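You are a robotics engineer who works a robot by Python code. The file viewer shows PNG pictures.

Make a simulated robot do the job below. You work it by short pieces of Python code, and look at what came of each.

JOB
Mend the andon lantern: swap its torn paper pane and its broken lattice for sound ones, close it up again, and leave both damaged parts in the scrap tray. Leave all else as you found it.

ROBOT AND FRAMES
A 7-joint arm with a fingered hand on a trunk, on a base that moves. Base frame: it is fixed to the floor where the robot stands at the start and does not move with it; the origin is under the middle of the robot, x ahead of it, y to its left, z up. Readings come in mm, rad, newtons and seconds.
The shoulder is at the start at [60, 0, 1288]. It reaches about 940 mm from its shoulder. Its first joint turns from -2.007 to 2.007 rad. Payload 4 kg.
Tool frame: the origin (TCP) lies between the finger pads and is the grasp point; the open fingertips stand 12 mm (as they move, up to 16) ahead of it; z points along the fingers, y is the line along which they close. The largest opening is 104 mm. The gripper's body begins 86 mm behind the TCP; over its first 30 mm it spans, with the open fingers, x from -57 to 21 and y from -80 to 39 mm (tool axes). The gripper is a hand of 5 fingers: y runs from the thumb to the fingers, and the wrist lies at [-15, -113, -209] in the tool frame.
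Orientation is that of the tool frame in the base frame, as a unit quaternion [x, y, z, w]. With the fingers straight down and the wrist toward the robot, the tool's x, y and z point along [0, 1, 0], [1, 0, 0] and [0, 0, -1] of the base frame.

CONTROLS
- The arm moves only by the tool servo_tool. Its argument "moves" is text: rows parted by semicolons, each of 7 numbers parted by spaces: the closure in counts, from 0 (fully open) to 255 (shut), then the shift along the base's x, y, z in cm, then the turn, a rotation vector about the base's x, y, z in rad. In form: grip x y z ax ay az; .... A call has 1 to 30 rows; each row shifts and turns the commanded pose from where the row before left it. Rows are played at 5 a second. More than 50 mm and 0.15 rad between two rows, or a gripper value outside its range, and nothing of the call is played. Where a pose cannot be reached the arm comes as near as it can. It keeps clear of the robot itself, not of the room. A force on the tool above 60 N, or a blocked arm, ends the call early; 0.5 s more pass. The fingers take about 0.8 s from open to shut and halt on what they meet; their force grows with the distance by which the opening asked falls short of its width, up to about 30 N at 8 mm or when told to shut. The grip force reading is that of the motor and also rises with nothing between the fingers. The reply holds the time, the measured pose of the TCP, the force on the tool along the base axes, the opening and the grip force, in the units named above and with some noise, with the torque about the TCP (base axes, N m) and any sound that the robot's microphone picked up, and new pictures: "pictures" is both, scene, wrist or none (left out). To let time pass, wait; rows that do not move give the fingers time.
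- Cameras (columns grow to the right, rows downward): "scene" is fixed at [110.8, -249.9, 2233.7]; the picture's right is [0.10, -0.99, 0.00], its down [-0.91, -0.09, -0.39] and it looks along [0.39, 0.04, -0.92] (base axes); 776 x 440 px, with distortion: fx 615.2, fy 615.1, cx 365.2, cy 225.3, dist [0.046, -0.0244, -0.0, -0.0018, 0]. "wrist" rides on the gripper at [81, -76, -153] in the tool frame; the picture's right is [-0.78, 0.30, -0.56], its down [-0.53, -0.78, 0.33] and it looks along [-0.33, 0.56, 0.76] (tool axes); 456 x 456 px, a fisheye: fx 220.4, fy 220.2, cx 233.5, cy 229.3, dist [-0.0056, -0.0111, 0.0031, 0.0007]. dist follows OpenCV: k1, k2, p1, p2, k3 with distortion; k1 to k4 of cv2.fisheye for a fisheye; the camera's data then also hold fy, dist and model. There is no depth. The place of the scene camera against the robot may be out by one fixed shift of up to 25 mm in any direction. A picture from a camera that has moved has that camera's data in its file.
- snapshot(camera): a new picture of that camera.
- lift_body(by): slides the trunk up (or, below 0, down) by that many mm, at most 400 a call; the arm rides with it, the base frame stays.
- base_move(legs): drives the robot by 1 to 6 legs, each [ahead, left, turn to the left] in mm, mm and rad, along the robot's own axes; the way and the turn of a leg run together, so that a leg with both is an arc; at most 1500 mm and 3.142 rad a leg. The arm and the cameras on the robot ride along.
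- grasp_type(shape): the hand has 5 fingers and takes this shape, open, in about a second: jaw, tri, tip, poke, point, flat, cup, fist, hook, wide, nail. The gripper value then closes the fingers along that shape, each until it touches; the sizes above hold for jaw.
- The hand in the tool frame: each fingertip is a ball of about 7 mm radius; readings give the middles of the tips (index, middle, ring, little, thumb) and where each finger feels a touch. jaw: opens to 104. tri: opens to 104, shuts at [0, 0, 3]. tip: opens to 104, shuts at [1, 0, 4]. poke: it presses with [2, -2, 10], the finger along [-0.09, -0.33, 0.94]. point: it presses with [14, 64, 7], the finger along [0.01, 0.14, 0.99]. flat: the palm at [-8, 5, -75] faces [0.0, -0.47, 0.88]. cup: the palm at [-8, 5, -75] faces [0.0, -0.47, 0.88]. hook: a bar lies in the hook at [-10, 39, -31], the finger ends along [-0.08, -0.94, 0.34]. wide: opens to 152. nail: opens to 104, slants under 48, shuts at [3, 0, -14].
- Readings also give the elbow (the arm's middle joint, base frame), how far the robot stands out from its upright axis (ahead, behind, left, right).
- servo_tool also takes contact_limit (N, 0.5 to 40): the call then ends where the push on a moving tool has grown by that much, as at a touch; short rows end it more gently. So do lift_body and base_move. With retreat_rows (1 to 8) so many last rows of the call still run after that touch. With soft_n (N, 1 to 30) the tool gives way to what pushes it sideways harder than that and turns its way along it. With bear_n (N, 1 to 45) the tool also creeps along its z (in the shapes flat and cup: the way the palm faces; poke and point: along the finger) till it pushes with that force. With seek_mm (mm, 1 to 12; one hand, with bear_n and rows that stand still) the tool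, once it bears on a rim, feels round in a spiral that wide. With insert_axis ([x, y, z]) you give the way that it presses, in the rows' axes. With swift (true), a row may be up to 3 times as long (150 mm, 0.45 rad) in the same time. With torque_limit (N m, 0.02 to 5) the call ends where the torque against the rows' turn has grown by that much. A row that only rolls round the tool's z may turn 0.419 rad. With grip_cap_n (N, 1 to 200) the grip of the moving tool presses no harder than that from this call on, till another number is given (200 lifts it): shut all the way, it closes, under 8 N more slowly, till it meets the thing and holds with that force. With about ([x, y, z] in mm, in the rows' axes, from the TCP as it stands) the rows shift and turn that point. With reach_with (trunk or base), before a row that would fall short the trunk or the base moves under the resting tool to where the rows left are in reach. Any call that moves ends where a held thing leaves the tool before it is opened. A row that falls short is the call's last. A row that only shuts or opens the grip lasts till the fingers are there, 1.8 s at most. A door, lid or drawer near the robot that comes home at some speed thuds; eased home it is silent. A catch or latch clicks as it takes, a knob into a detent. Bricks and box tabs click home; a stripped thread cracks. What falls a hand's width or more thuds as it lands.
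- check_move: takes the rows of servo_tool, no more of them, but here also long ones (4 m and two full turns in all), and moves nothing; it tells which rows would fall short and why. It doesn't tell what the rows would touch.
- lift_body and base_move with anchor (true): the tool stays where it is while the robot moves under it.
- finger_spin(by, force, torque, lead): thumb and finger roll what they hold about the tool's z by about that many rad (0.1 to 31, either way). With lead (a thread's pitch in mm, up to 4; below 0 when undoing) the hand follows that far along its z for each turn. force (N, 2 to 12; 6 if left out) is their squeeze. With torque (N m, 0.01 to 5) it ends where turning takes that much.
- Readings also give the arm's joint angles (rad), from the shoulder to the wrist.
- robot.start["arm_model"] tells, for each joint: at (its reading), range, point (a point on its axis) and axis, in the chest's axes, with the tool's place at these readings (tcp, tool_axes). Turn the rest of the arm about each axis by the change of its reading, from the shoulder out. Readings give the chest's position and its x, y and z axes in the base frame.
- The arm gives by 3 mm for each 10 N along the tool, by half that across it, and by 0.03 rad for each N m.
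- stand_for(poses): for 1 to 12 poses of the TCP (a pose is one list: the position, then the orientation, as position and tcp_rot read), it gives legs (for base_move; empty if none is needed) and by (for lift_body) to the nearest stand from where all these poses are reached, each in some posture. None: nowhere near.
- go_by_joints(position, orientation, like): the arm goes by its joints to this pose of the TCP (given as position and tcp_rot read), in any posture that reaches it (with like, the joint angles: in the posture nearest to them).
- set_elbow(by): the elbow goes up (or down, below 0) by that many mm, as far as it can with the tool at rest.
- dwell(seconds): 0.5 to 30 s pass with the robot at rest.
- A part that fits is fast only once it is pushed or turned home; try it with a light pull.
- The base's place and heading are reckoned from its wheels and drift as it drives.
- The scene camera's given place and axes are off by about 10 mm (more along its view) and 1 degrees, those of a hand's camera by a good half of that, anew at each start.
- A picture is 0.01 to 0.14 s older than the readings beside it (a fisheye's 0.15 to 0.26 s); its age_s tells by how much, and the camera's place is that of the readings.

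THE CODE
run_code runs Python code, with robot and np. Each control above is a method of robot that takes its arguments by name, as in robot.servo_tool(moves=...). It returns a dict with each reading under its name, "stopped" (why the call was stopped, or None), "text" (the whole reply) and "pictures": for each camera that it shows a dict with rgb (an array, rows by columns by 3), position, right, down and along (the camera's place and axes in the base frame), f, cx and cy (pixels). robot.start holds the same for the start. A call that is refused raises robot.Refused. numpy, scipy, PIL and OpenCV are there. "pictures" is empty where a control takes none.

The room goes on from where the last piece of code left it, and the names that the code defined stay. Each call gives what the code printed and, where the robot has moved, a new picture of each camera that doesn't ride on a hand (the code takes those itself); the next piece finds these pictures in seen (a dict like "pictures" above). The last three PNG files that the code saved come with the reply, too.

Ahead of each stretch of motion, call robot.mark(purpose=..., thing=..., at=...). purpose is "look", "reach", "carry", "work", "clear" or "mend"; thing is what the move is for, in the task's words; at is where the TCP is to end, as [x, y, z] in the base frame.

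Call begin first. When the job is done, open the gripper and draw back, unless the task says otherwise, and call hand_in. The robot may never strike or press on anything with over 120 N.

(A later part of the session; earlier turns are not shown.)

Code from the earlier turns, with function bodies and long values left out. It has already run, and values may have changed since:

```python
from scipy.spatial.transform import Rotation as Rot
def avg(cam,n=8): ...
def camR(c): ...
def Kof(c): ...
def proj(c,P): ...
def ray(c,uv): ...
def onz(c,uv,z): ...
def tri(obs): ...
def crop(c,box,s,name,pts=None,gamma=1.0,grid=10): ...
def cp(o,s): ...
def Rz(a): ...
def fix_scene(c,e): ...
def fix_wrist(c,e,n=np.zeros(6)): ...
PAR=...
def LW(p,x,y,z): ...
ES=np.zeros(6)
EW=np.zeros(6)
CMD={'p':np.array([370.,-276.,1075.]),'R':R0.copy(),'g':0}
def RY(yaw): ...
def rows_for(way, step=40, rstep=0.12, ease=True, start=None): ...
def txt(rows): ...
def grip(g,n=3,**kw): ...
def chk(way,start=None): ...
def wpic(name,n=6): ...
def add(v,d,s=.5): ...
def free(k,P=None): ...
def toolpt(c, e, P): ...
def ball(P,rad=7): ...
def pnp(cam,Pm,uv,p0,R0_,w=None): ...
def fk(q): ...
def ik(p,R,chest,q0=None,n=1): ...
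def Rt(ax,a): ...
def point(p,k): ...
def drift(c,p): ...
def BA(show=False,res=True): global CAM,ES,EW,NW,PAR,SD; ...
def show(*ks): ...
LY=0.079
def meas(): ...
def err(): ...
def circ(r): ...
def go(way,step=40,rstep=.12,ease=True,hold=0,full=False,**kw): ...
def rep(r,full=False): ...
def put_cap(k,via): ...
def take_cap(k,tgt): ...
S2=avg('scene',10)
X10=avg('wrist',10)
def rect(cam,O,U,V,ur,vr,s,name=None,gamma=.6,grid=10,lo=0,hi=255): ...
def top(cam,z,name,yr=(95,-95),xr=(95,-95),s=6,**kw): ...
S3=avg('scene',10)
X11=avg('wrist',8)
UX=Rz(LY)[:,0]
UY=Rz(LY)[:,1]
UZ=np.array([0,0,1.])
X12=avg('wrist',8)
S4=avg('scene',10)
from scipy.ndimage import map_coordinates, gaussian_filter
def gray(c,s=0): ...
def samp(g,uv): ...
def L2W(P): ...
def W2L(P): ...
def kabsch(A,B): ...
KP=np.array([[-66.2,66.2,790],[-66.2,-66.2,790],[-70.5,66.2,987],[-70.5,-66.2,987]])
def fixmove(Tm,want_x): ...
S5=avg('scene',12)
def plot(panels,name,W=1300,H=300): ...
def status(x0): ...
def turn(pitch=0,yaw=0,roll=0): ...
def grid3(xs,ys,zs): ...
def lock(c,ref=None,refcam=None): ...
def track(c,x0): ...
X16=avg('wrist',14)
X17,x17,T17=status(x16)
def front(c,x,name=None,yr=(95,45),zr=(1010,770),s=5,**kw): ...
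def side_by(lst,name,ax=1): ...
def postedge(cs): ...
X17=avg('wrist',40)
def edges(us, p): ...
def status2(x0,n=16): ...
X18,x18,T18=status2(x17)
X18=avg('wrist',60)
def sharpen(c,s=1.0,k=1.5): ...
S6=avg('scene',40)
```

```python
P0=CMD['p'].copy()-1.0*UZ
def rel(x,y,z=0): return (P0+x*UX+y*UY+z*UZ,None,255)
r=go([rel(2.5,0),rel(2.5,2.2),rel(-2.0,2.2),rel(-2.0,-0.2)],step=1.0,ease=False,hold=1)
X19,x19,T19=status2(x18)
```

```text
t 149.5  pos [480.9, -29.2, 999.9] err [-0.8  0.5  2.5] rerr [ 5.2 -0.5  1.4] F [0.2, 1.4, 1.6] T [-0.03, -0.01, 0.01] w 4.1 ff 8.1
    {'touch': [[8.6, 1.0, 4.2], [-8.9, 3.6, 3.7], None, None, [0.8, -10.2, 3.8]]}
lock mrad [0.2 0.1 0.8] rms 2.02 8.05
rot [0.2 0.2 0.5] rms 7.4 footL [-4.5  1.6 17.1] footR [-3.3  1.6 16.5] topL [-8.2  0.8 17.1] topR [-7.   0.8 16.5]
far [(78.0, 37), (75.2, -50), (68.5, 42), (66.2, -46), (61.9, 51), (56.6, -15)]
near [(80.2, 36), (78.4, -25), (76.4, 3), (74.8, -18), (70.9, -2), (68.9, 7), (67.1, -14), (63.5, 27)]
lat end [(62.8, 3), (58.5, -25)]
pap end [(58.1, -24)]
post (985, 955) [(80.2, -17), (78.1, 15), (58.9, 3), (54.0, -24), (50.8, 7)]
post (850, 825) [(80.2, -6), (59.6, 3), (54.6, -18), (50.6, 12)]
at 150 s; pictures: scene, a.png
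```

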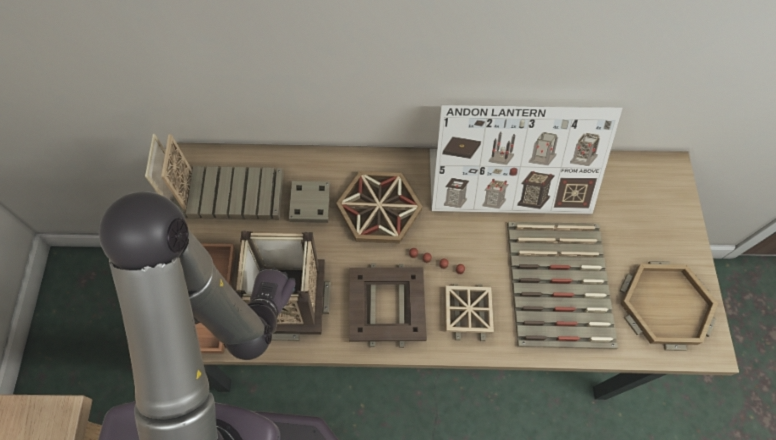

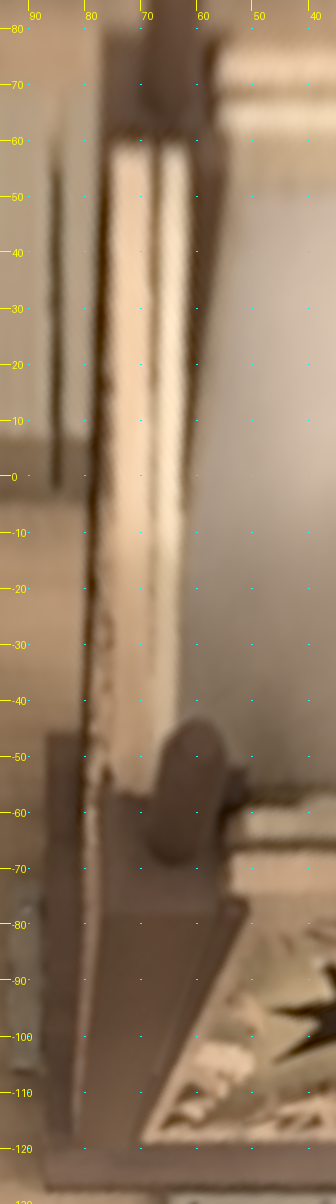

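```python
def status2(x0,n=20):
    c=avg('wrist',n); x,Tm=track(c,x0); cam=c['locked']
    def pick(e,v,sg):
        k=[a for a in e if a[1]*sg>0 and abs(a[0]-v)<2.6]; return max(k,key=lambda a:abs(a[1]))[0] if k else np.nan
    E={}
    for nm,xr in(('far',(50,30)),('near',(-22,-36))):
        o=top(cam,987,None,(82,56),xr,8); e=edges(o[1],o[0].mean((0,2))); E[nm]=np.array([pick(e,74.2,-1),pick(e,68.3,1),pick(e,66,-1),pick(e,62.0,1)]); print(nm,E[nm])
    for nm,yr in(('lat end',(72.5,69.5)),('pap end',(64.5,62.5))):
        o=top(cam,987,None,yr,(66,50),8); print(nm,[a for a in edges(o[2],o[0].mean((1,2))) if a[1]<-8],end=' ')
    o=top(cam,987,None,(76,72),(88,70),8); print('far post back',[a for a in edges(o[2],o[0].mean((1,2))) if a[1]>4])
    for zr,xx in(((985,955),-77.5+Tm(KP)[2][0]+66.2+.8),((850,825),-77.5+Tm(KP)[0][0]+66.2+.8)):
        o=front(c,xx,None,(84,50),zr,8); print('post',zr,[a for a in edges(o[1],o[0].mean((0,2))) if abs(a[1])>10])
    top(sharpen(cam,1,.8),987,'a.png',(95,35),(85,-90),7,lo=20,hi=220,gamma=.7,grid=10)
    return c,x,Tm
r=go([rel(-2,-.45),rel(5,-.45)],step=1.0,ease=False,hold=1)
X20,x20,T20=status2(x18)
```

```text
t 151.6  pos [489.5, -29.4, 998.9] err [0.8 0.  1.5] rerr [ 2.5 -0.5 -0.1] F [-0.5, -0.1, 1.6] T [-0.06, 0.04, 0.05] w 4.3 ff 7.9
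    {'touch': [[9.1, 0.8, 4.0], [-9.6, 2.9, 3.7], None, None, [2.1, -10.3, 4.6]]}
lock mrad [-0.6  1.7 -0. ] rms 2.16 8.05
rot [0.1 1.8 0.7] rms 8.3 footL [-4.3  1.9 18.4] footR [-2.8  1.9 18. ] topL [-2.4  1.3 18.4] topR [-0.8  1.3 18. ]
far [75.6 69.  66.9 62.5]
near [75.  69.2 67.6 64. ]
lat end [(60.4, -23)] pap end [(60.5, -25)] far post back [(81.9, 12)]
post (985, 955) [(80.2, -17), (78.1, 16), (54.1, -25)]
post (850, 825) [(55.1, -22), (50.8, 11)]
at 152 s; pictures: scene, a.png
```

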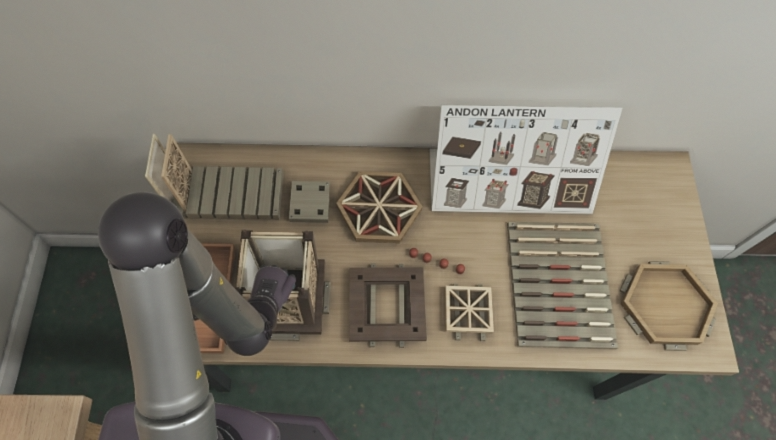

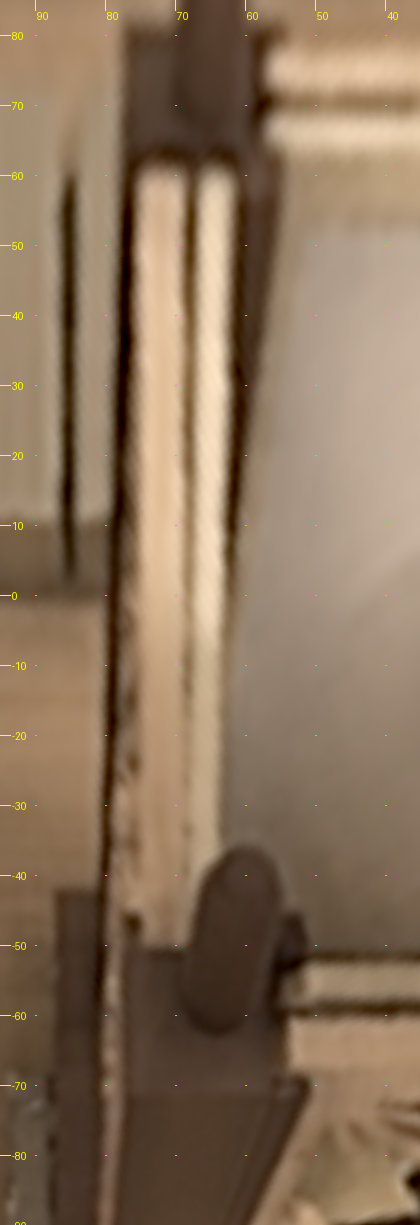

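```python
def scn(S,pr=True):
    cam=fix_scene(S,ES); out={}
    def e1(yr,xr,axis,sg,near):
        o=top(cam,987,None,yr,xr,8); u,p=(o[2],o[0].mean((1,2))) if axis=='x' else (o[1],o[0].mean((0,2)))
        g=np.gradient(gaussian_filter(p,3),u)*sg; m=abs(u-near)<4; i=np.argmax(np.where(m,g,-1e9))
        w=np.clip(g-g[i]*.6,0,None)*(abs(u-u[i])<2.5); return round(float((w*u).sum()/w.sum()),2)
    out['Llat_end']=e1((74,70),(68,46),'x',-1,58); out['Lpap_end']=e1((66,63),(68,46),'x',-1,58)
    out['FLpost']=e1((76,72),(90,66),'x',1,78.5); out['FRpost']=e1((-70,-76),(90,66),'x',1,78.5)
    out['Rlat_end']=e1((-70,-74),(68,46),'x',-1,58); out['Rpap_end']=e1((-62.5,-65.5),(68,46),'x',-1,58)
    for nm,xr in(('f',(50,35)),('n',(-35,-48))):
        out['Llat_out'+nm]=e1((84,56),xr,'y',-1,76); out['Rpap_in'+nm]=e1((-50,-80),xr,'y',-1,-61.5)
    if pr: print(out)
    return out
S7=avg('scene',40)
for S in (S2,S3,S5,S6,S7): scn(S)
side_by([lambda n,c=c:top(sharpen(fix_scene(c,ES),1,1),987,n,(90,45),(90,-90),7,gamma=.9,lo=20,hi=255) for c in (S2,S6,S7)]+[lambda n,c=c:top(sharpen(fix_scene(c,ES),1,1),987,n,(-45,-85),(90,-90),7,gamma=.9,lo=20,hi=255) for c in (S3,S7)],'a.png')
```

```text
{'Llat_end': 56.3, 'Lpap_end': 56.22, 'FLpost': 78.97, 'FRpost': 79.29, 'Rlat_end': 56.5, 'Rpap_end': 56.69, 'Llat_outf': 75.11, 'Rpap_inf': -61.6, 'Llat_outn': 75.48, 'Rpap_inn': -60.45}
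{'Llat_end': 56.33, 'Lpap_end': 56.27, 'FLpost': 78.91, 'FRpost': 79.3, 'Rlat_end': 56.49, 'Rpap_end': 56.74, 'Llat_outf': 75.11, 'Rpap_inf': -61.58, 'Llat_outn': 75.11, 'Rpap_inn': -61.24}
{'Llat_end': 58.14, 'Lpap_end': 56.63, 'FLpost': 80.7, 'FRpost': 81.5, 'Rlat_end': 59.01, 'Rpap_end': 58.68, 'Llat_outf': 75.51, 'Rpap_inf': -61.63, 'Llat_outn': 73.72, 'Rpap_inn': -59.51}
{'Llat_end': 57.14, 'Lpap_end': 56.14, 'FLpost': 79.21, 'FRpost': 79.33, 'Rlat_end': 57.57, 'Rpap_end': 57.4, 'Llat_outf': 74.96, 'Rpap_inf': -63.13, 'Llat_outn': 74.6, 'Rpap_inn': -62.1}
{'Llat_end': 60.17, 'Lpap_end': 60.27, 'FLpost': 81.45, 'FRpost': 81.55, 'Rlat_end': 57.77, 'Rpap_end': 57.49, 'Llat_outf': 75.26, 'Rpap_inf': -62.42, 'Llat_outn': 75.66, 'Rpap_inn': -61.26}
at 152 s; pictures: t.png, a.png
```

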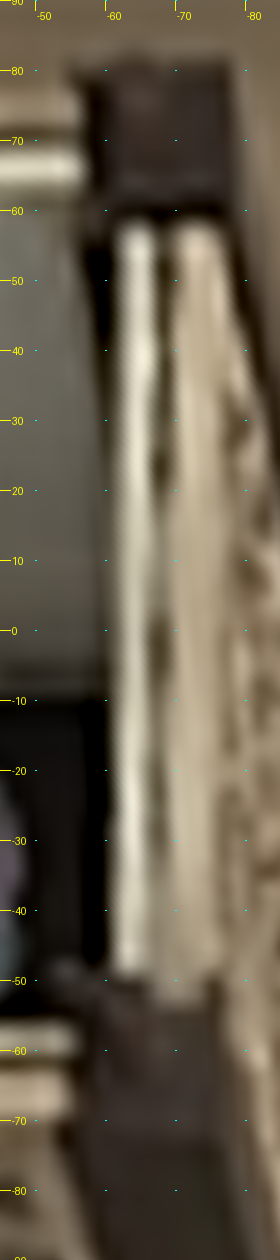

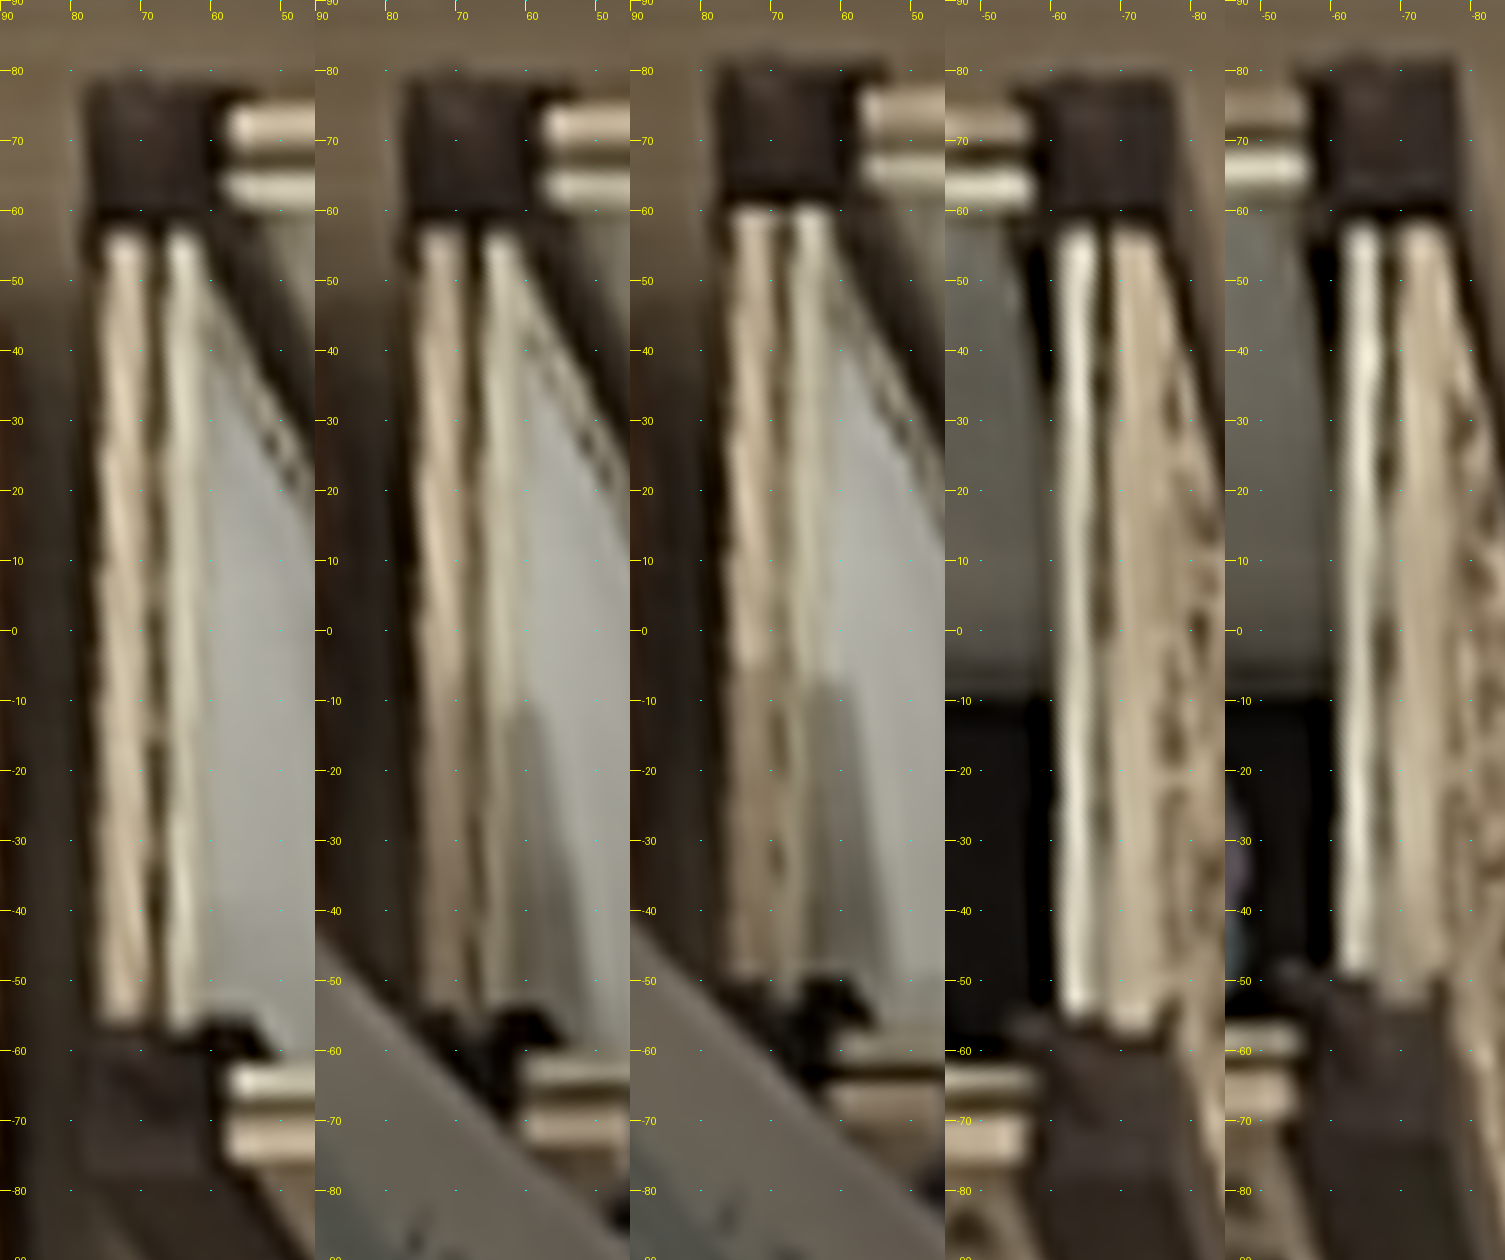

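```python
def e1(cam,z,yr,xr,axis,sg,near,wd=4):
    o=top(cam,z,None,yr,xr,8); u,p=(o[2],o[0].mean((1,2))) if axis=='x' else (o[1],o[0].mean((0,2)))
    g=np.gradient(gaussian_filter(p,3),u)*sg; m=abs(u-near)<wd; i=np.argmax(np.where(m,g,-1e9))
    w=np.clip(g-g[i]*.6,0,None)*(abs(u-u[i])<2.5); return round(float((w*u).sum()/w.sum()),2)
def scn2(S,lift):
    cam=fix_scene(S,ES); out={}
    out['Rpost_front_top']=e1(cam,987+lift,(-62,-74),(-68,-90),'x',1,-78.5,5)
    out['pap_in_R']=e1(cam,987+lift,(-47,-53),(-50,-72),'x',-1,-62,5)
    out['pane_Rend']=e1(cam,987+lift,(-46,-68),(-63,-75),'y',1,-57,5)
    out['latbot_R']=e1(cam,790+lift,(-25,-48),(-66,-88),'x',1,-77,5)
    out['latbot_M']=e1(cam,790+lift,(5,-15),(-66,-88),'x',1,-77,5)
    o=rect(cam,LW(PAR,-76,0,0),UY,UZ,(-44,-64),(lift+850,lift+800),8); u,p=o[1],o[0].mean((0,2)); g=np.gradient(gaussian_filter(p,3),u); out['Rlip_foot_y']=round(float(u[np.argmax(g)]),2)
    print(out)
scn2(S3,0)
for S in (S4,S5,S6,S7): scn2(S,16)
side_by([lambda n,c=c,z=z:top(sharpen(fix_scene(c,ES),1,.8),z,n,(20,-100),(-40,-100),6,gamma=.8,lo=30,hi=170) for c,z in ((S3,790),(S6,806),(S7,806))],'a.png',0)
```

```text
{'Rpost_front_top': -77.86, 'pap_in_R': -62.3, 'pane_Rend': -56.4, 'latbot_R': -74.58, 'latbot_M': -75.06, 'Rlip_foot_y': -53.62}
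{'Rpost_front_top': -72.39, 'pap_in_R': -58.27, 'pane_Rend': -55.18, 'latbot_R': -76.47, 'latbot_M': -79.12, 'Rlip_foot_y': -53.62}
{'Rpost_front_top': -74.07, 'pap_in_R': -66.01, 'pane_Rend': -54.49, 'latbot_R': -76.56, 'latbot_M': -77.68, 'Rlip_foot_y': -52.0}
{'Rpost_front_top': -81.76, 'pap_in_R': -65.51, 'pane_Rend': -58.97, 'latbot_R': -77.95, 'latbot_M': -78.04, 'Rlip_foot_y': -51.5}
{'Rpost_front_top': -76.99, 'pap_in_R': -61.49, 'pane_Rend': -56.23, 'latbot_R': -77.01, 'latbot_M': -77.66, 'Rlip_foot_y': -52.12}
at 152 s; pictures: t.png, a.png
```

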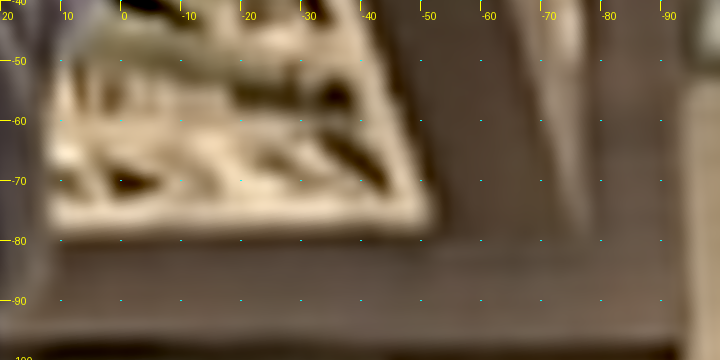

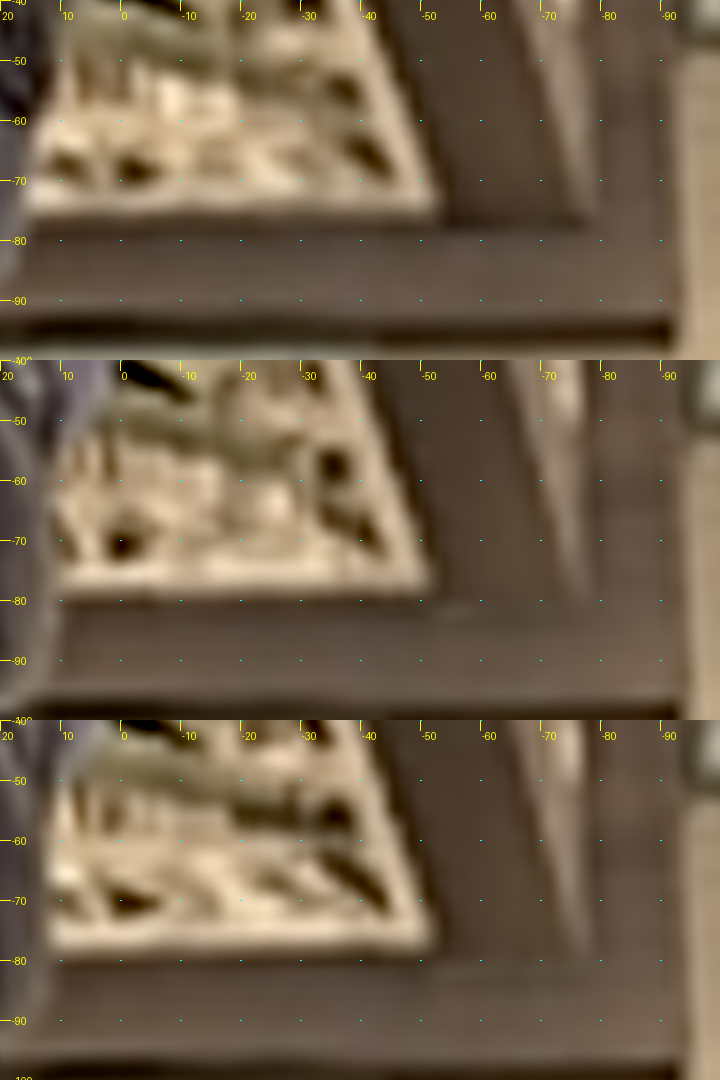

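```python
def rows_cmd(pts,g=255,rot=None):
    # explicit rows through the given absolute points; rot: total turn spread evenly
    p=CMD['p'].copy(); rv=np.zeros(3) if rot is None else Rot.from_matrix(rot).as_rotvec()/len(pts); out=[]
    for q in pts: out.append((g,(q-p)/10,rv)); p=q
    return out,p
def play(pts,rot=None,g=255,**kw):
    rows,p=rows_cmd(pts,g,rot); r=robot.servo_tool(moves=txt(rows),**kw); CMD['p']=p; CMD['g']=g
    if rot is not None: CMD['R']=rot@CMD['R']
    rep(r); return r
pts=[]
for i in range(27):
    z=[4,7,10,7][i%4]; pts.append(rel(5+min(i,4)*.4,-.45-1.0*i/26,z)[0])
pts+=[rel(6.6,-1.45,5)[0],rel(6.6,-1.45,4)[0],rel(6.6,-1.45,4)[0]]
r=play(pts,turn(0,0,-1))
X21,x21,T21=status2(x20); S8=avg('scene',30); scn(S8); scn2(S8,19)
```

```text
t 157.6  pos [489.8, -30.8, 1003.5] err [-0.6 -0.5  2.1] rerr [1.4 0.1 0.4] F [-0.5, 0.8, -1.1] T [-0.04, 0.01, -0.01] w 4.0 ff 7.9
    {'touch': [[8.7, 0.5, 3.8], [-9.1, 3.0, 3.7], None, None, [2.0, -10.6, 4.2]]}
lock mrad [-3.1 -0.9  1.8] rms 2.2 8.05
rot [-0.3  2.   0.7] rms 8.5 footL [-4.3 -0.3 21.9] footR [-2.6 -0.3 22.5] topL [-1.7  0.6 22. ] topR [ 0.1  0.6 22.6]
far [75.8 68.9 66.6 62.1]
near [75.  69.  67.2 63.5]
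lat end [(58.5, -30)] pap end [(61.5, -27)] far post back [(83.1, 13)]
post (985, 955) [(80.8, -17), (77.2, 14), (53.0, -26)]
post (850, 825) [(53.0, -20)]
{'Llat_end': 57.4, 'Lpap_end': 60.81, 'FLpost': 82.43, 'FRpost': 81.81, 'Rlat_end': 58.05, 'Rpap_end': 57.98, 'Llat_outf': 75.06, 'Rpap_inf': -61.87, 'Llat_outn': 75.02, 'Rpap_inn': -62.62}
{'Rpost_front_top': -75.33, 'pap_in_R': -67.02, 'pane_Rend': -57.5, 'latbot_R': -77.36, 'latbot_M': -77.7, 'Rlip_foot_y': -54.25}
at 158 s; pictures: scene, a.png
```

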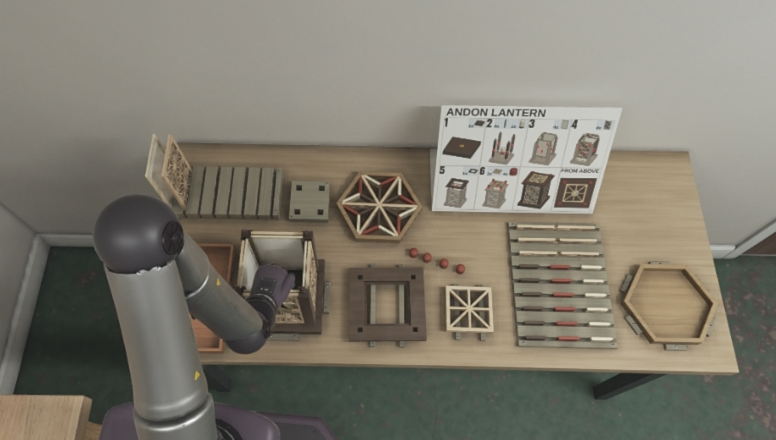

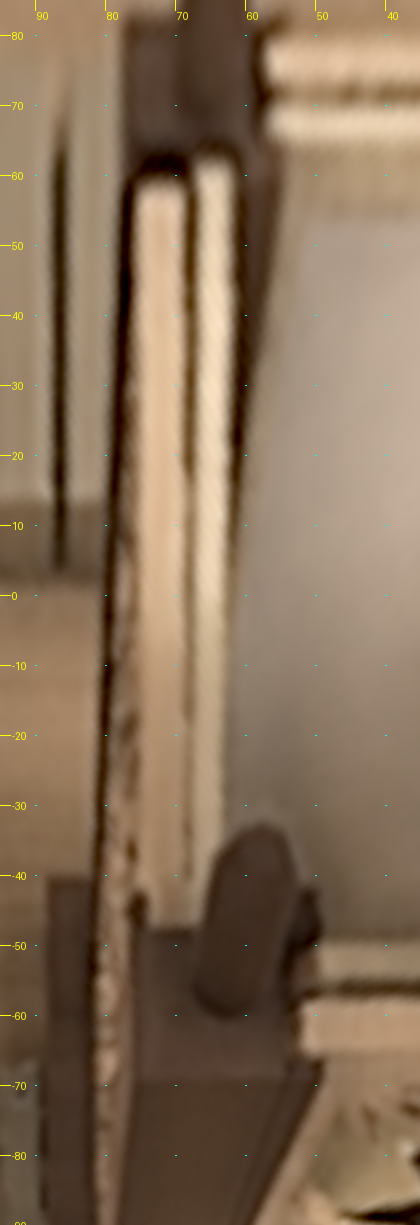

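```python
r=play([rel(5.8,-2.5,4)[0],rel(5.8,-3.6,4)[0],rel(5.8,-3.6,4)[0]])
S9=avg('scene',20); scn(S9); scn2(S9,20)
pts=[]; y=-3.6
for i in range(30):
    z=[8,12,16,12,8,4][i%6]
    if i%3==1: y+=.28
    pts.append(rel(5.8,y,z)[0])
r=play(pts)
X22,x22,T22=status2(x21); S10=avg('scene',30); scn(S10); scn2(S10,20)
```

```text
t 158.4  pos [489.5, -32.3, 1001.4] err [-0.3  0.2  0. ] rerr [1.4 0.1 0.4] F [-0.3, 0.7, -1.6] T [0.03, 0.01, 0.05] w 4.0 ff 8.0
    {'touch': [[9.2, 1.1, 4.0], [-9.4, 3.2, 3.3], None, None, [2.1, -10.7, 4.2]]}
{'Llat_end': 57.44, 'Lpap_end': 60.42, 'FLpost': 81.93, 'FRpost': 81.78, 'Rlat_end': 57.97, 'Rpap_end': 57.71, 'Llat_outf': 74.64, 'Rpap_inf': -62.82, 'Llat_outn': 74.55, 'Rpap_inn': -63.33}
{'Rpost_front_top': -76.77, 'pap_in_R': -61.18, 'pane_Rend': -58.91, 'latbot_R': -77.7, 'latbot_M': -78.27, 'Rlip_foot_y': -54.75}
t 165.0  pos [488.7, -29.5, 1001.0] err [-0.9  0.2 -0.4] rerr [1.4 0.1 0.4] F [-1.2, -0.2, -1.3] T [-0.02, -0.01, 0.03] w 4.4 ff 8.3
    {'touch': [[8.4, 1.1, 4.4], [-9.6, 2.9, 3.4], None, None, [1.5, -10.7, 4.2]]}
lock mrad [4.  1.7 2.3] rms 2.44 8.05
rot [-0.4  2.3  0.8] rms 8.2 footL [-4.3  0.1 20.4] footR [-2.4  0.1 21.2] topL [-0.8  1.3 20.4] topR [ 1.1  1.3 21.2]
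far [76.  69.1 66.6 61.9]
near [75.6 68.9 67.  62.9]
lat end [(57.6, -32)] pap end [(61.1, -25)] far post back [(82.9, 12)]
post (985, 955) [(80.5, -15), (77.8, 13), (53.6, -26)]
post (850, 825) [(53.5, -21)]
{'Llat_end': 57.32, 'Lpap_end': 60.68, 'FLpost': 82.59, 'FRpost': 81.72, 'Rlat_end': 58.03, 'Rpap_end': 57.87, 'Llat_outf': 76.14, 'Rpap_inf': -61.52, 'Llat_outn': 76.03, 'Rpap_inn': -61.74}
{'Rpost_front_top': -75.7, 'pap_in_R': -60.52, 'pane_Rend': -56.03, 'latbot_R': -77.69, 'latbot_M': -78.24, 'Rlip_foot_y': -53.25}
at 165 s; pictures: scene, a.png
```

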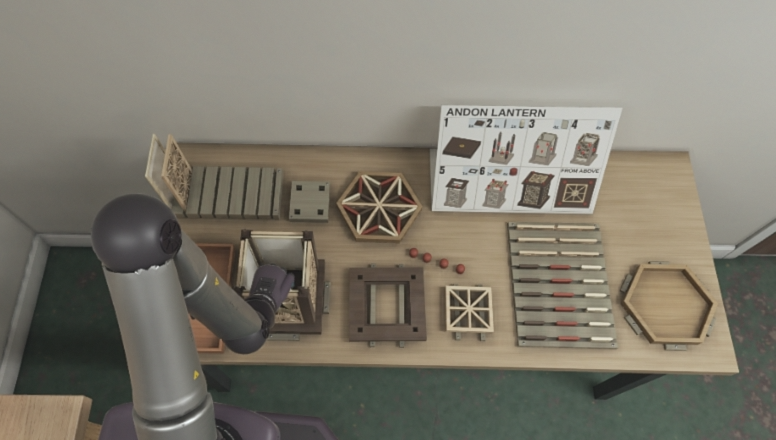

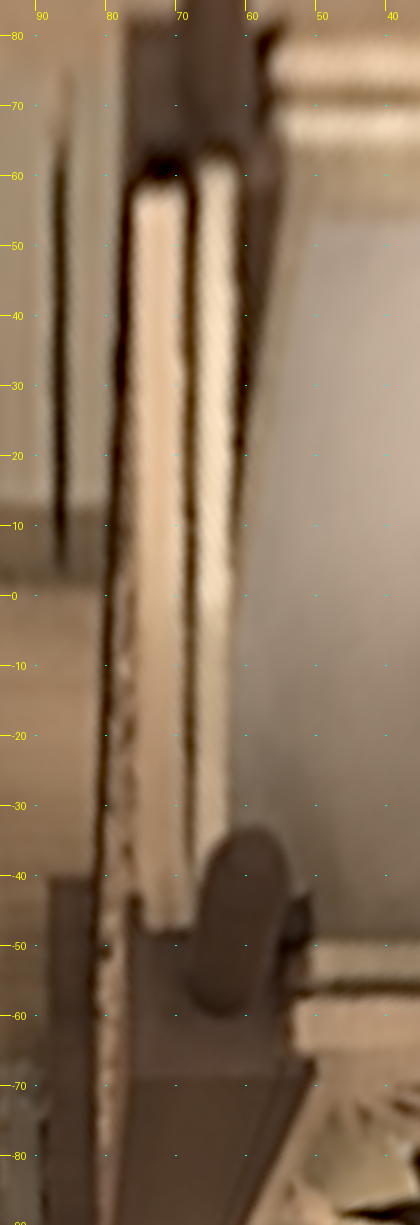

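```python
r=play([rel(5.8,-2.3,4)[0],rel(5.8,-3.9,4)[0],rel(5.8,-3.9,4)[0]])
pts=[]; y=-3.9
for i in range(30):
    z=[8,12,16,12,8,4][i%6]
    if i%3==1: y+=.27
    pts.append(rel(5.8,y,z)[0])
r=play(pts)
X23,x23,T23=status2(x22); S11=avg('scene',30); scn(S11); scn2(S11,20)
```

```text
t 165.9  pos [490.9, -32.4, 1002.7] err [1.1 0.4 1.3] rerr [1.4 0.1 0.4] F [-0.6, 0.5, -1.0] T [-0.01, 0.03, -0.01] w 4.4 ff 7.7
    {'touch': [[9.1, 0.8, 4.1], [-8.7, 2.4, 4.2], None, None, [0.7, -10.6, 3.9]]}
t 172.3  pos [489.7, -27.2, 1002.7] err [0.1 2.9 1.3] rerr [ 1.5  0.  -1. ] F [-0.5, -0.3, -1.9] T [0.04, 0.01, 0.03] w 4.5 ff 8.1
    {'touch': [[9.3, 1.3, 3.6], [-9.6, 3.6, 4.6], None, None, [1.2, -10.5, 3.9]]}
lock mrad [ 4.1 -1.   2.2] rms 2.55 8.05
rot [-0.2  2.3  0.7] rms 8.4 footL [-4.   0.2 19.3] footR [-2.3  0.2 19.8] topL [-0.4  1.1 19.3] topR [ 1.2  1.1 19.9]
far [76.  69.  66.5 61.8]
near [75.6 68.8 66.8 62.6]
lat end [(56.5, -31)] pap end [(60.6, -25)] far post back [(81.9, 13)]
post (985, 955) [(80.6, -16), (77.8, 15), (53.5, -26)]
post (850, 825) [(53.5, -21)]
{'Llat_end': 57.41, 'Lpap_end': 61.64, 'FLpost': 82.96, 'FRpost': 81.84, 'Rlat_end': 57.87, 'Rpap_end': 57.9, 'Llat_outf': 76.34, 'Rpap_inf': -61.36, 'Llat_outn': 76.19, 'Rpap_inn': -61.19}
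{'Rpost_front_top': -75.65, 'pap_in_R': -60.23, 'pane_Rend': -55.67, 'latbot_R': -77.59, 'latbot_M': -78.1, 'Rlip_foot_y': -53.0}
at 172 s; pictures: scene, a.png
```

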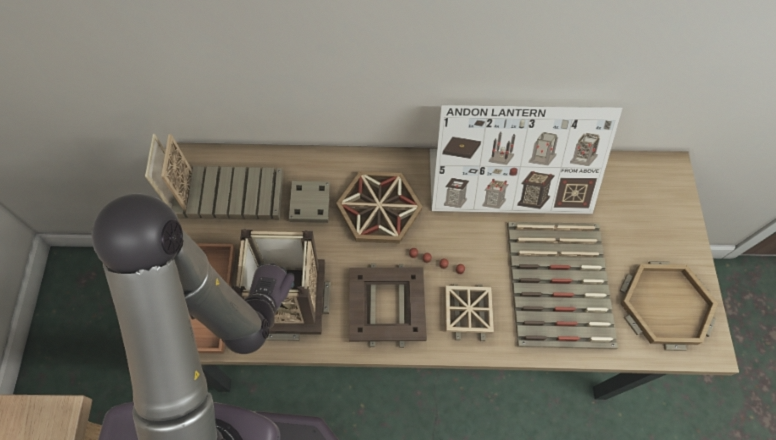

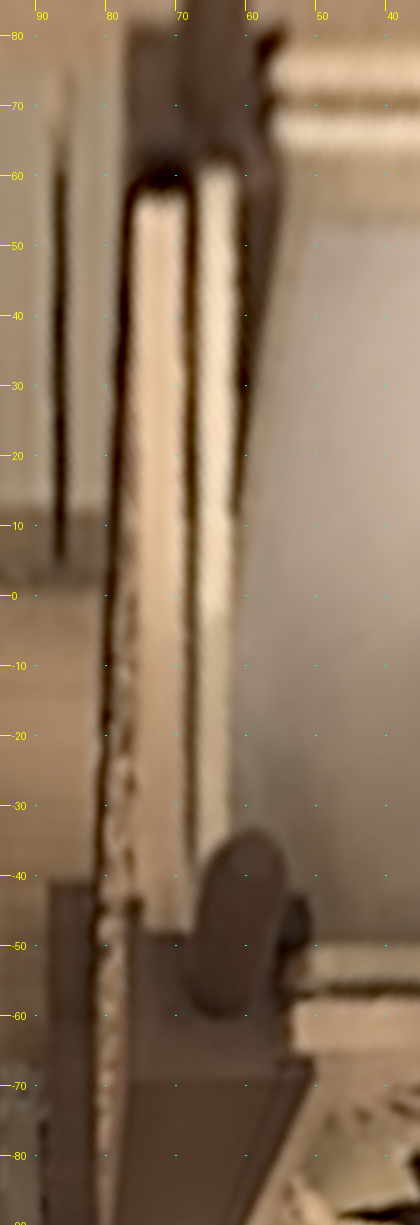

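```python
pts=[]; y=-1.2
for i in range(24):
    z=[8,12,16,12,8,4][i%6]
    if i%3==1: y+=.16
    pts.append(rel(5.0,y,z)[0])
r=play(pts)
X24,x24,T24=status2(x23); S12=avg('scene',30); scn(S12); scn2(S12,20)
```

```text
t 177.5  pos [488.9, -27.4, 1001.6] err [0.2 1.5 0.2] rerr [ 1.5  0.  -1. ] F [-0.2, 0.3, -0.7] T [-0.02, 0.01, -0.01] w 4.5 ff 7.8
    {'touch': [[8.7, 0.4, 3.7], [-9.6, 2.7, 4.7], None, None, [0.6, -10.3, 4.3]]}
lock mrad [1.  0.6 2.1] rms 2.29 8.05
rot [-0.3  1.2  0.5] rms 8.0 footL [-0.2  1.8 18.9] footR [ 0.9  1.8 19.5] topL [-0.3  2.7 19. ] topR [ 0.8  2.7 19.6]
far [76.4 69.4 67.  62.2]
near [76.8 70.2 67.6 63.5]
lat end [(57.2, -29)] pap end [(57.1, -28)] far post back [(78.9, 13)]
post (985, 955) [(82.4, -14), (79.8, 13), (55.5, -24)]
post (850, 825) [(54.9, -21), (50.9, 13)]
{'Llat_end': 57.18, 'Lpap_end': 57.2, 'FLpost': 79.2, 'FRpost': 79.28, 'Rlat_end': 57.46, 'Rpap_end': 57.56, 'Llat_outf': 75.97, 'Rpap_inf': -61.21, 'Llat_outn': 77.08, 'Rpap_inn': -59.69}
{'Rpost_front_top': -77.51, 'pap_in_R': -61.36, 'pane_Rend': -55.75, 'latbot_R': -74.43, 'latbot_M': -74.88, 'Rlip_foot_y': -52.38}
at 178 s; pictures: scene, a.png
```

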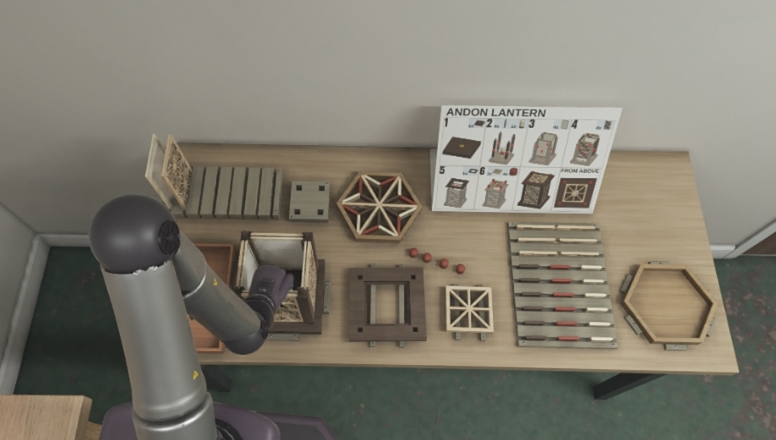

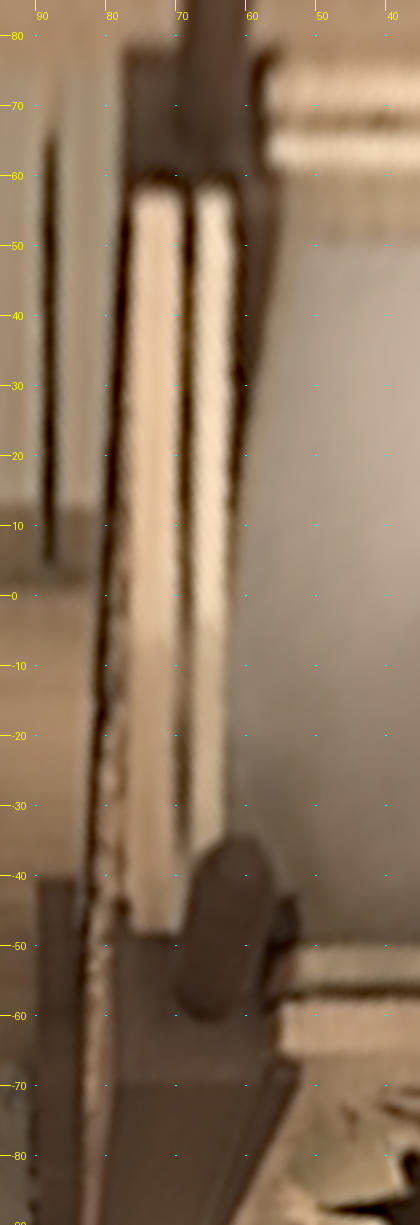

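```python
r=go([rel(5.0,-1.9,3.5),rel(5.0,-1.9,-7)],step=1.5,ease=False,contact_limit=3,hold=1)
X25,x25,T25=status2(x24); S13=avg('scene',20); scn(S13); scn2(S13,9)
```

```text
t 179.8  pos [490.2, -29.1, 992.7] err [1.3 1.8 2.3] rerr [1.4 0.1 0.4] F [0.4, 0.6, -2.4] T [-0.04, -0.01, -0.01] w 4.5 ff 8.2
    {'touch': [[8.9, 1.2, 3.9], [-8.7, 3.3, 4.5], None, None, [1.6, -9.9, 4.9]]}
lock mrad [ 3.5 -0.3  1.5] rms 2.15 8.05
rot [0.2 1.5 0.4] rms 7.8 footL [-0.4  0.1  8.2] footR [0.4 0.1 7.9] topL [ 0.3 -0.4  8.3] topR [ 1.1 -0.4  7.9]
far [74.5 67.6 65.  60.4]
near [74.4 67.9 64.9 60.8]
lat end [(57.6, -28)] pap end [(57.6, -32)] far post back [(85.9, 9), (78.9, 7)]
post (985, 955) [(80.4, -24), (77.0, 14), (52.6, -24)]
post (850, 825) [(53.0, -20)]
{'Llat_end': 57.15, 'Lpap_end': 57.21, 'FLpost': 79.21, 'FRpost': 79.32, 'Rlat_end': 57.62, 'Rpap_end': 57.57, 'Llat_outf': 74.92, 'Rpap_inf': -62.45, 'Llat_outn': 75.54, 'Rpap_inn': -62.41}
{'Rpost_front_top': -77.89, 'pap_in_R': -61.04, 'pane_Rend': -57.82, 'latbot_R': -74.79, 'latbot_M': -75.38, 'Rlip_foot_y': -53.75}
at 180 s; pictures: scene, a.png
```

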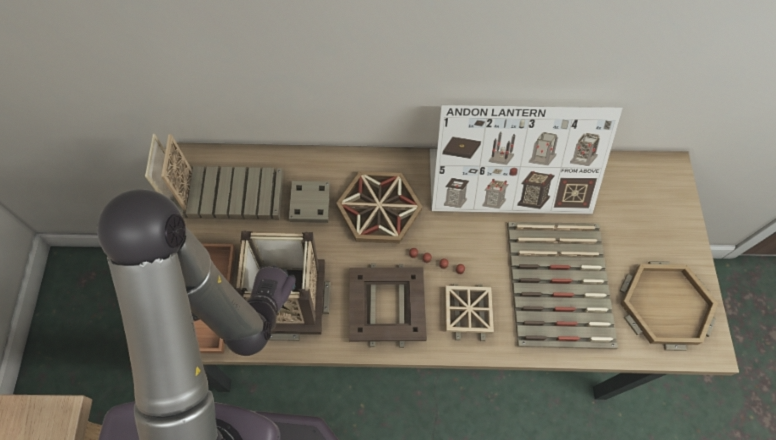

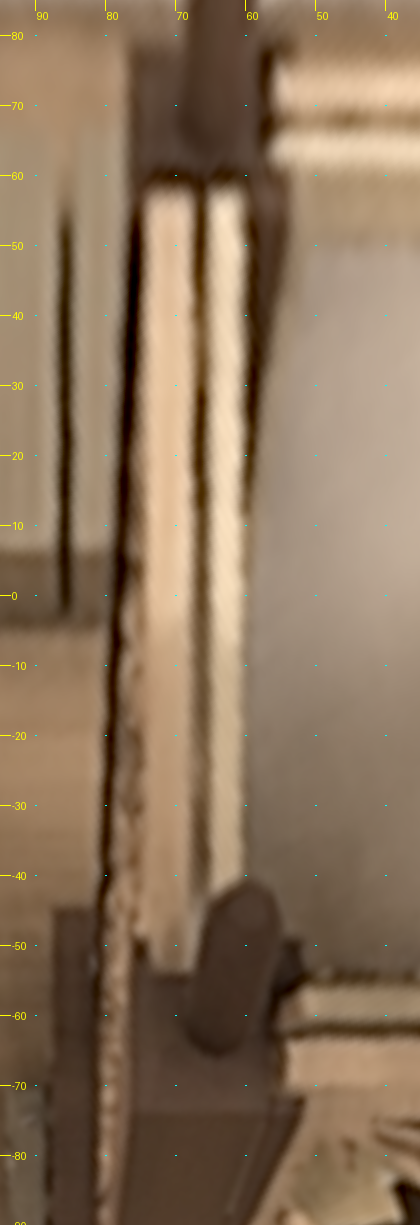

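```python
r=go([rel(4.6,-1.5,-21)],step=2,ease=False,contact_limit=4.5,hold=1)
X26,x26,T26=status2(x25); S14=avg('scene',20); scn(S14); scn2(S14,0)
crop(X26,(85,110,320,340),5,'c.png',gamma=.6)
```

```text
t 181.8 STOP stopped in row 7: the force on the tool changed by as much as was aske pos [490.1, -30.2, 984.7] err [ 1.4  0.5 -0. ] rerr [0.  1.6 0.4] F [-0.6, 1.2, -0.3] T [0.01, -0.02, -0.04] w 5.2 ff 8.1
    {'touch': [[8.8, 1.9, 3.7], [-8.3, 3.4, 3.7], None, None, [0.7, -10.5, 4.0]]}
lock mrad [0.8 0.7 0.3] rms 1.93 8.05
rot [-0.2  1.4  0.4] rms 8.0 footL [-0.8  0.3  1.8] footR [0.1 0.3 2.3] topL [-0.3  1.1  1.8] topR [0.6 1.1 2.3]
far [75.4 68.4 66.2 61.6]
near [75.4 68.5 66.1 61.9]
lat end [(57.8, -27)] pap end [(57.9, -29)] far post back [(80.0, 18)]
post (985, 955) [(81.4, -22), (78.0, 13), (53.9, -25)]
post (850, 825) [(53.5, -21)]
{'Llat_end': 57.18, 'Lpap_end': 57.14, 'FLpost': 79.27, 'FRpost': 79.29, 'Rlat_end': 57.61, 'Rpap_end': 57.61, 'Llat_outf': 74.89, 'Rpap_inf': -61.73, 'Llat_outn': 75.55, 'Rpap_inn': -61.47}
{'Rpost_front_top': -77.24, 'pap_in_R': -60.4, 'pane_Rend': -57.04, 'latbot_R': -74.31, 'latbot_M': -74.64, 'Rlip_foot_y': -53.75}
at 182 s; pictures: scene, a.png, c.png
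```

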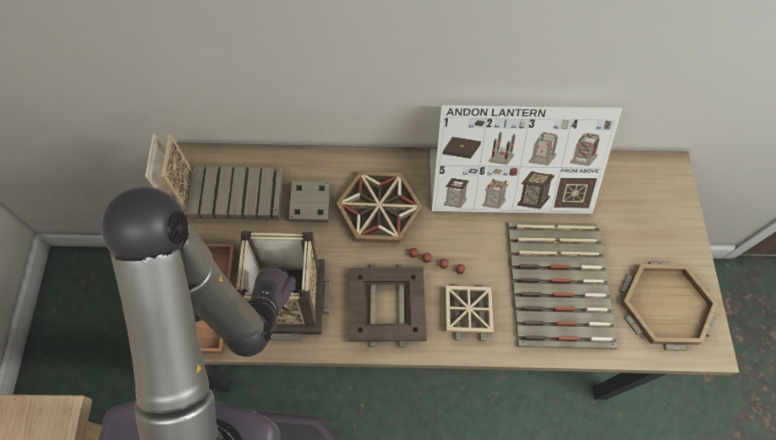

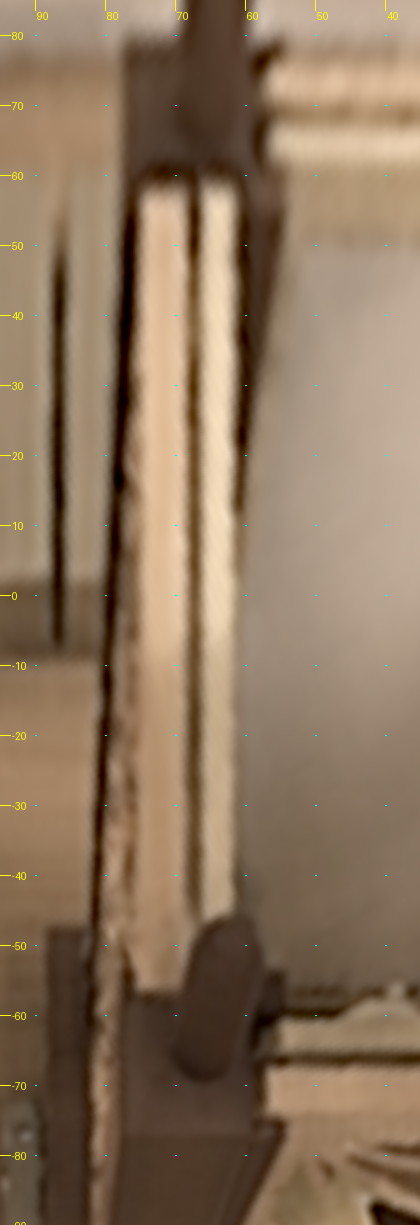

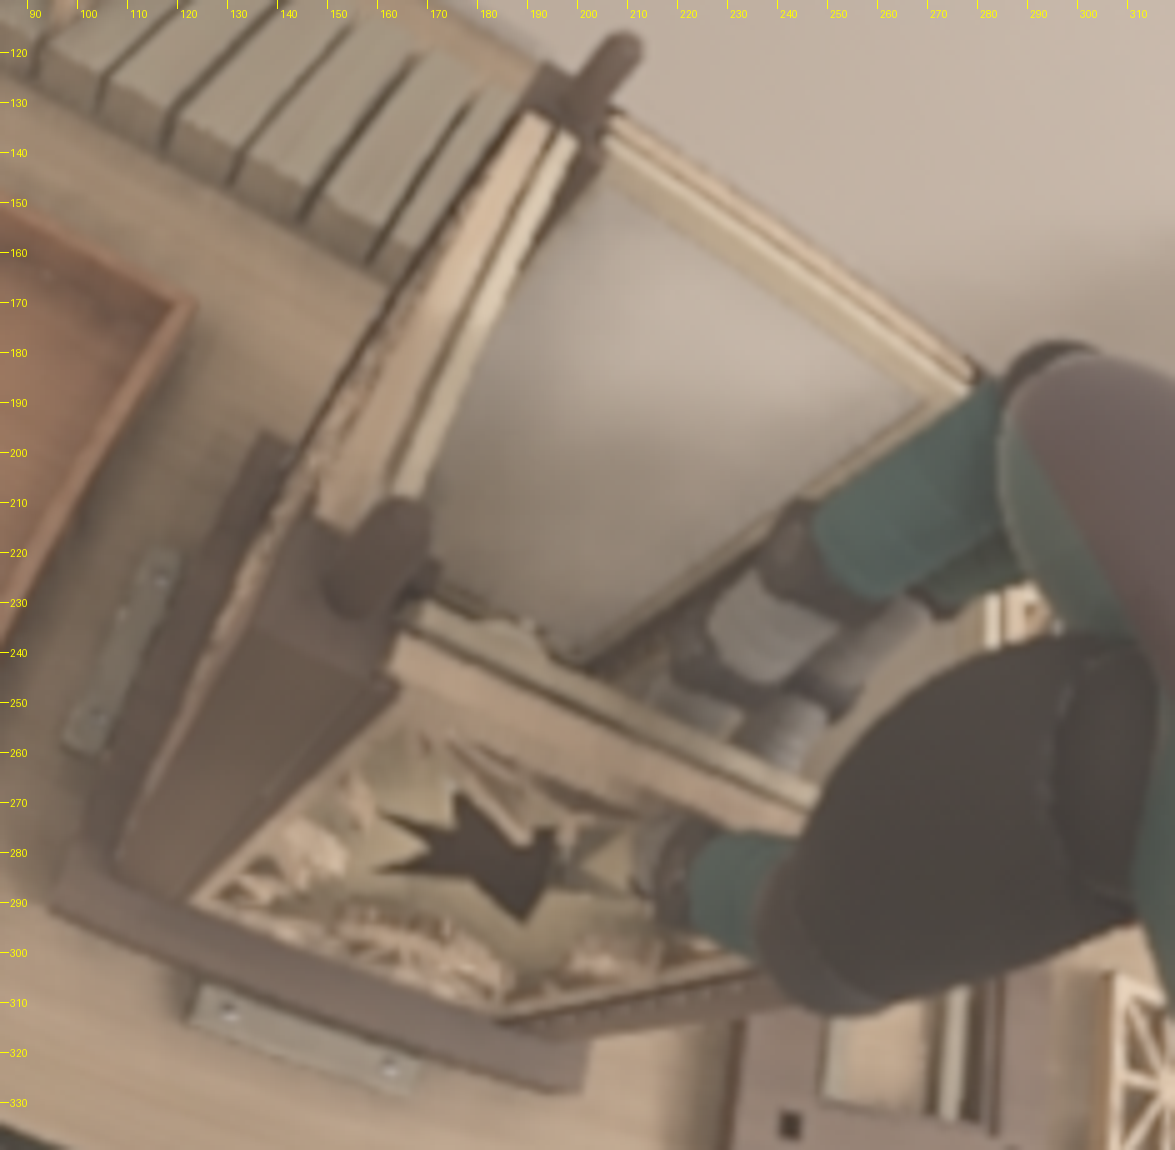

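```python
r=grip(200,n=1)
robot.mark(purpose='reach',thing='broken lattice, thumb on its outer face',at=LW(PAR,-61,-1,980).tolist())
r=go([(LW(PAR,-67.0,-1.2,980),RY(LY),212)],step=2,rstep=.04,ease=False,hold=2); print(r['fingertips'],W2L(meas()))
X27=avg('wrist',14); S15=avg('scene',20); scn(S15); scn2(S15,0)
crop(X27,(100,110,320,340),5,'c.png',gamma=.6)
top(lock(X27),987,'a.png',(90,-30),(-35,-90),9,grid=5,hi=220)
```

```text
t 183.2  pos [490.1, -29.7, 984.3] err [ 1.4  1.  -0.4] rerr [1.4 0.1 0.4] F [-1.3, 0.5, 0.3] T [-0.01, -0.01, -0.02] w 23.6 ff 0.1
    {'mean force': [-0.17, -0.11, -0.01]}
   tips [[8.7, 17.9, 4.4], [-8.0, 18.8, 2.9], [-25.2, -6.9, -56.2], [-36.3, -8.3, -62.2], [1.8, -19.4, 3.4]]
t 184.8  pos [486.7, -27.2, 978.9] err [ 0.5  0.3 -1.1] rerr [ 1.4  1.5 -4. ] F [-0.3, -0.7, 0.2] T [0.0, 0.02, 0.01] w 18.4 ff 0.1
    {'mean force': [0.3, 0.43, 0.36]}
[[9.2, 15.6, 3.9], [-9.2, 15.5, 3.6], [-25.2, -6.9, -56.2], [-36.3, -8.3, -62.2], [0.2, -17.7, 3.0]] [[-66.5  -1.  978.9]]
{'Llat_end': 57.16, 'Lpap_end': 57.15, 'FLpost': 79.16, 'FRpost': 79.29, 'Rlat_end': 57.51, 'Rpap_end': 57.69, 'Llat_outf': 74.88, 'Rpap_inf': -61.3, 'Llat_outn': 77.33, 'Rpap_inn': -61.0}
{'Rpost_front_top': -77.41, 'pap_in_R': -62.14, 'pane_Rend': -56.58, 'latbot_R': -74.13, 'latbot_M': -74.49, 'Rlip_foot_y': -53.62}
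lock mrad [ 0.2  1.1 -1. ] rms 1.59 8.05
at 185 s; pictures: scene, c.png, a.png
```

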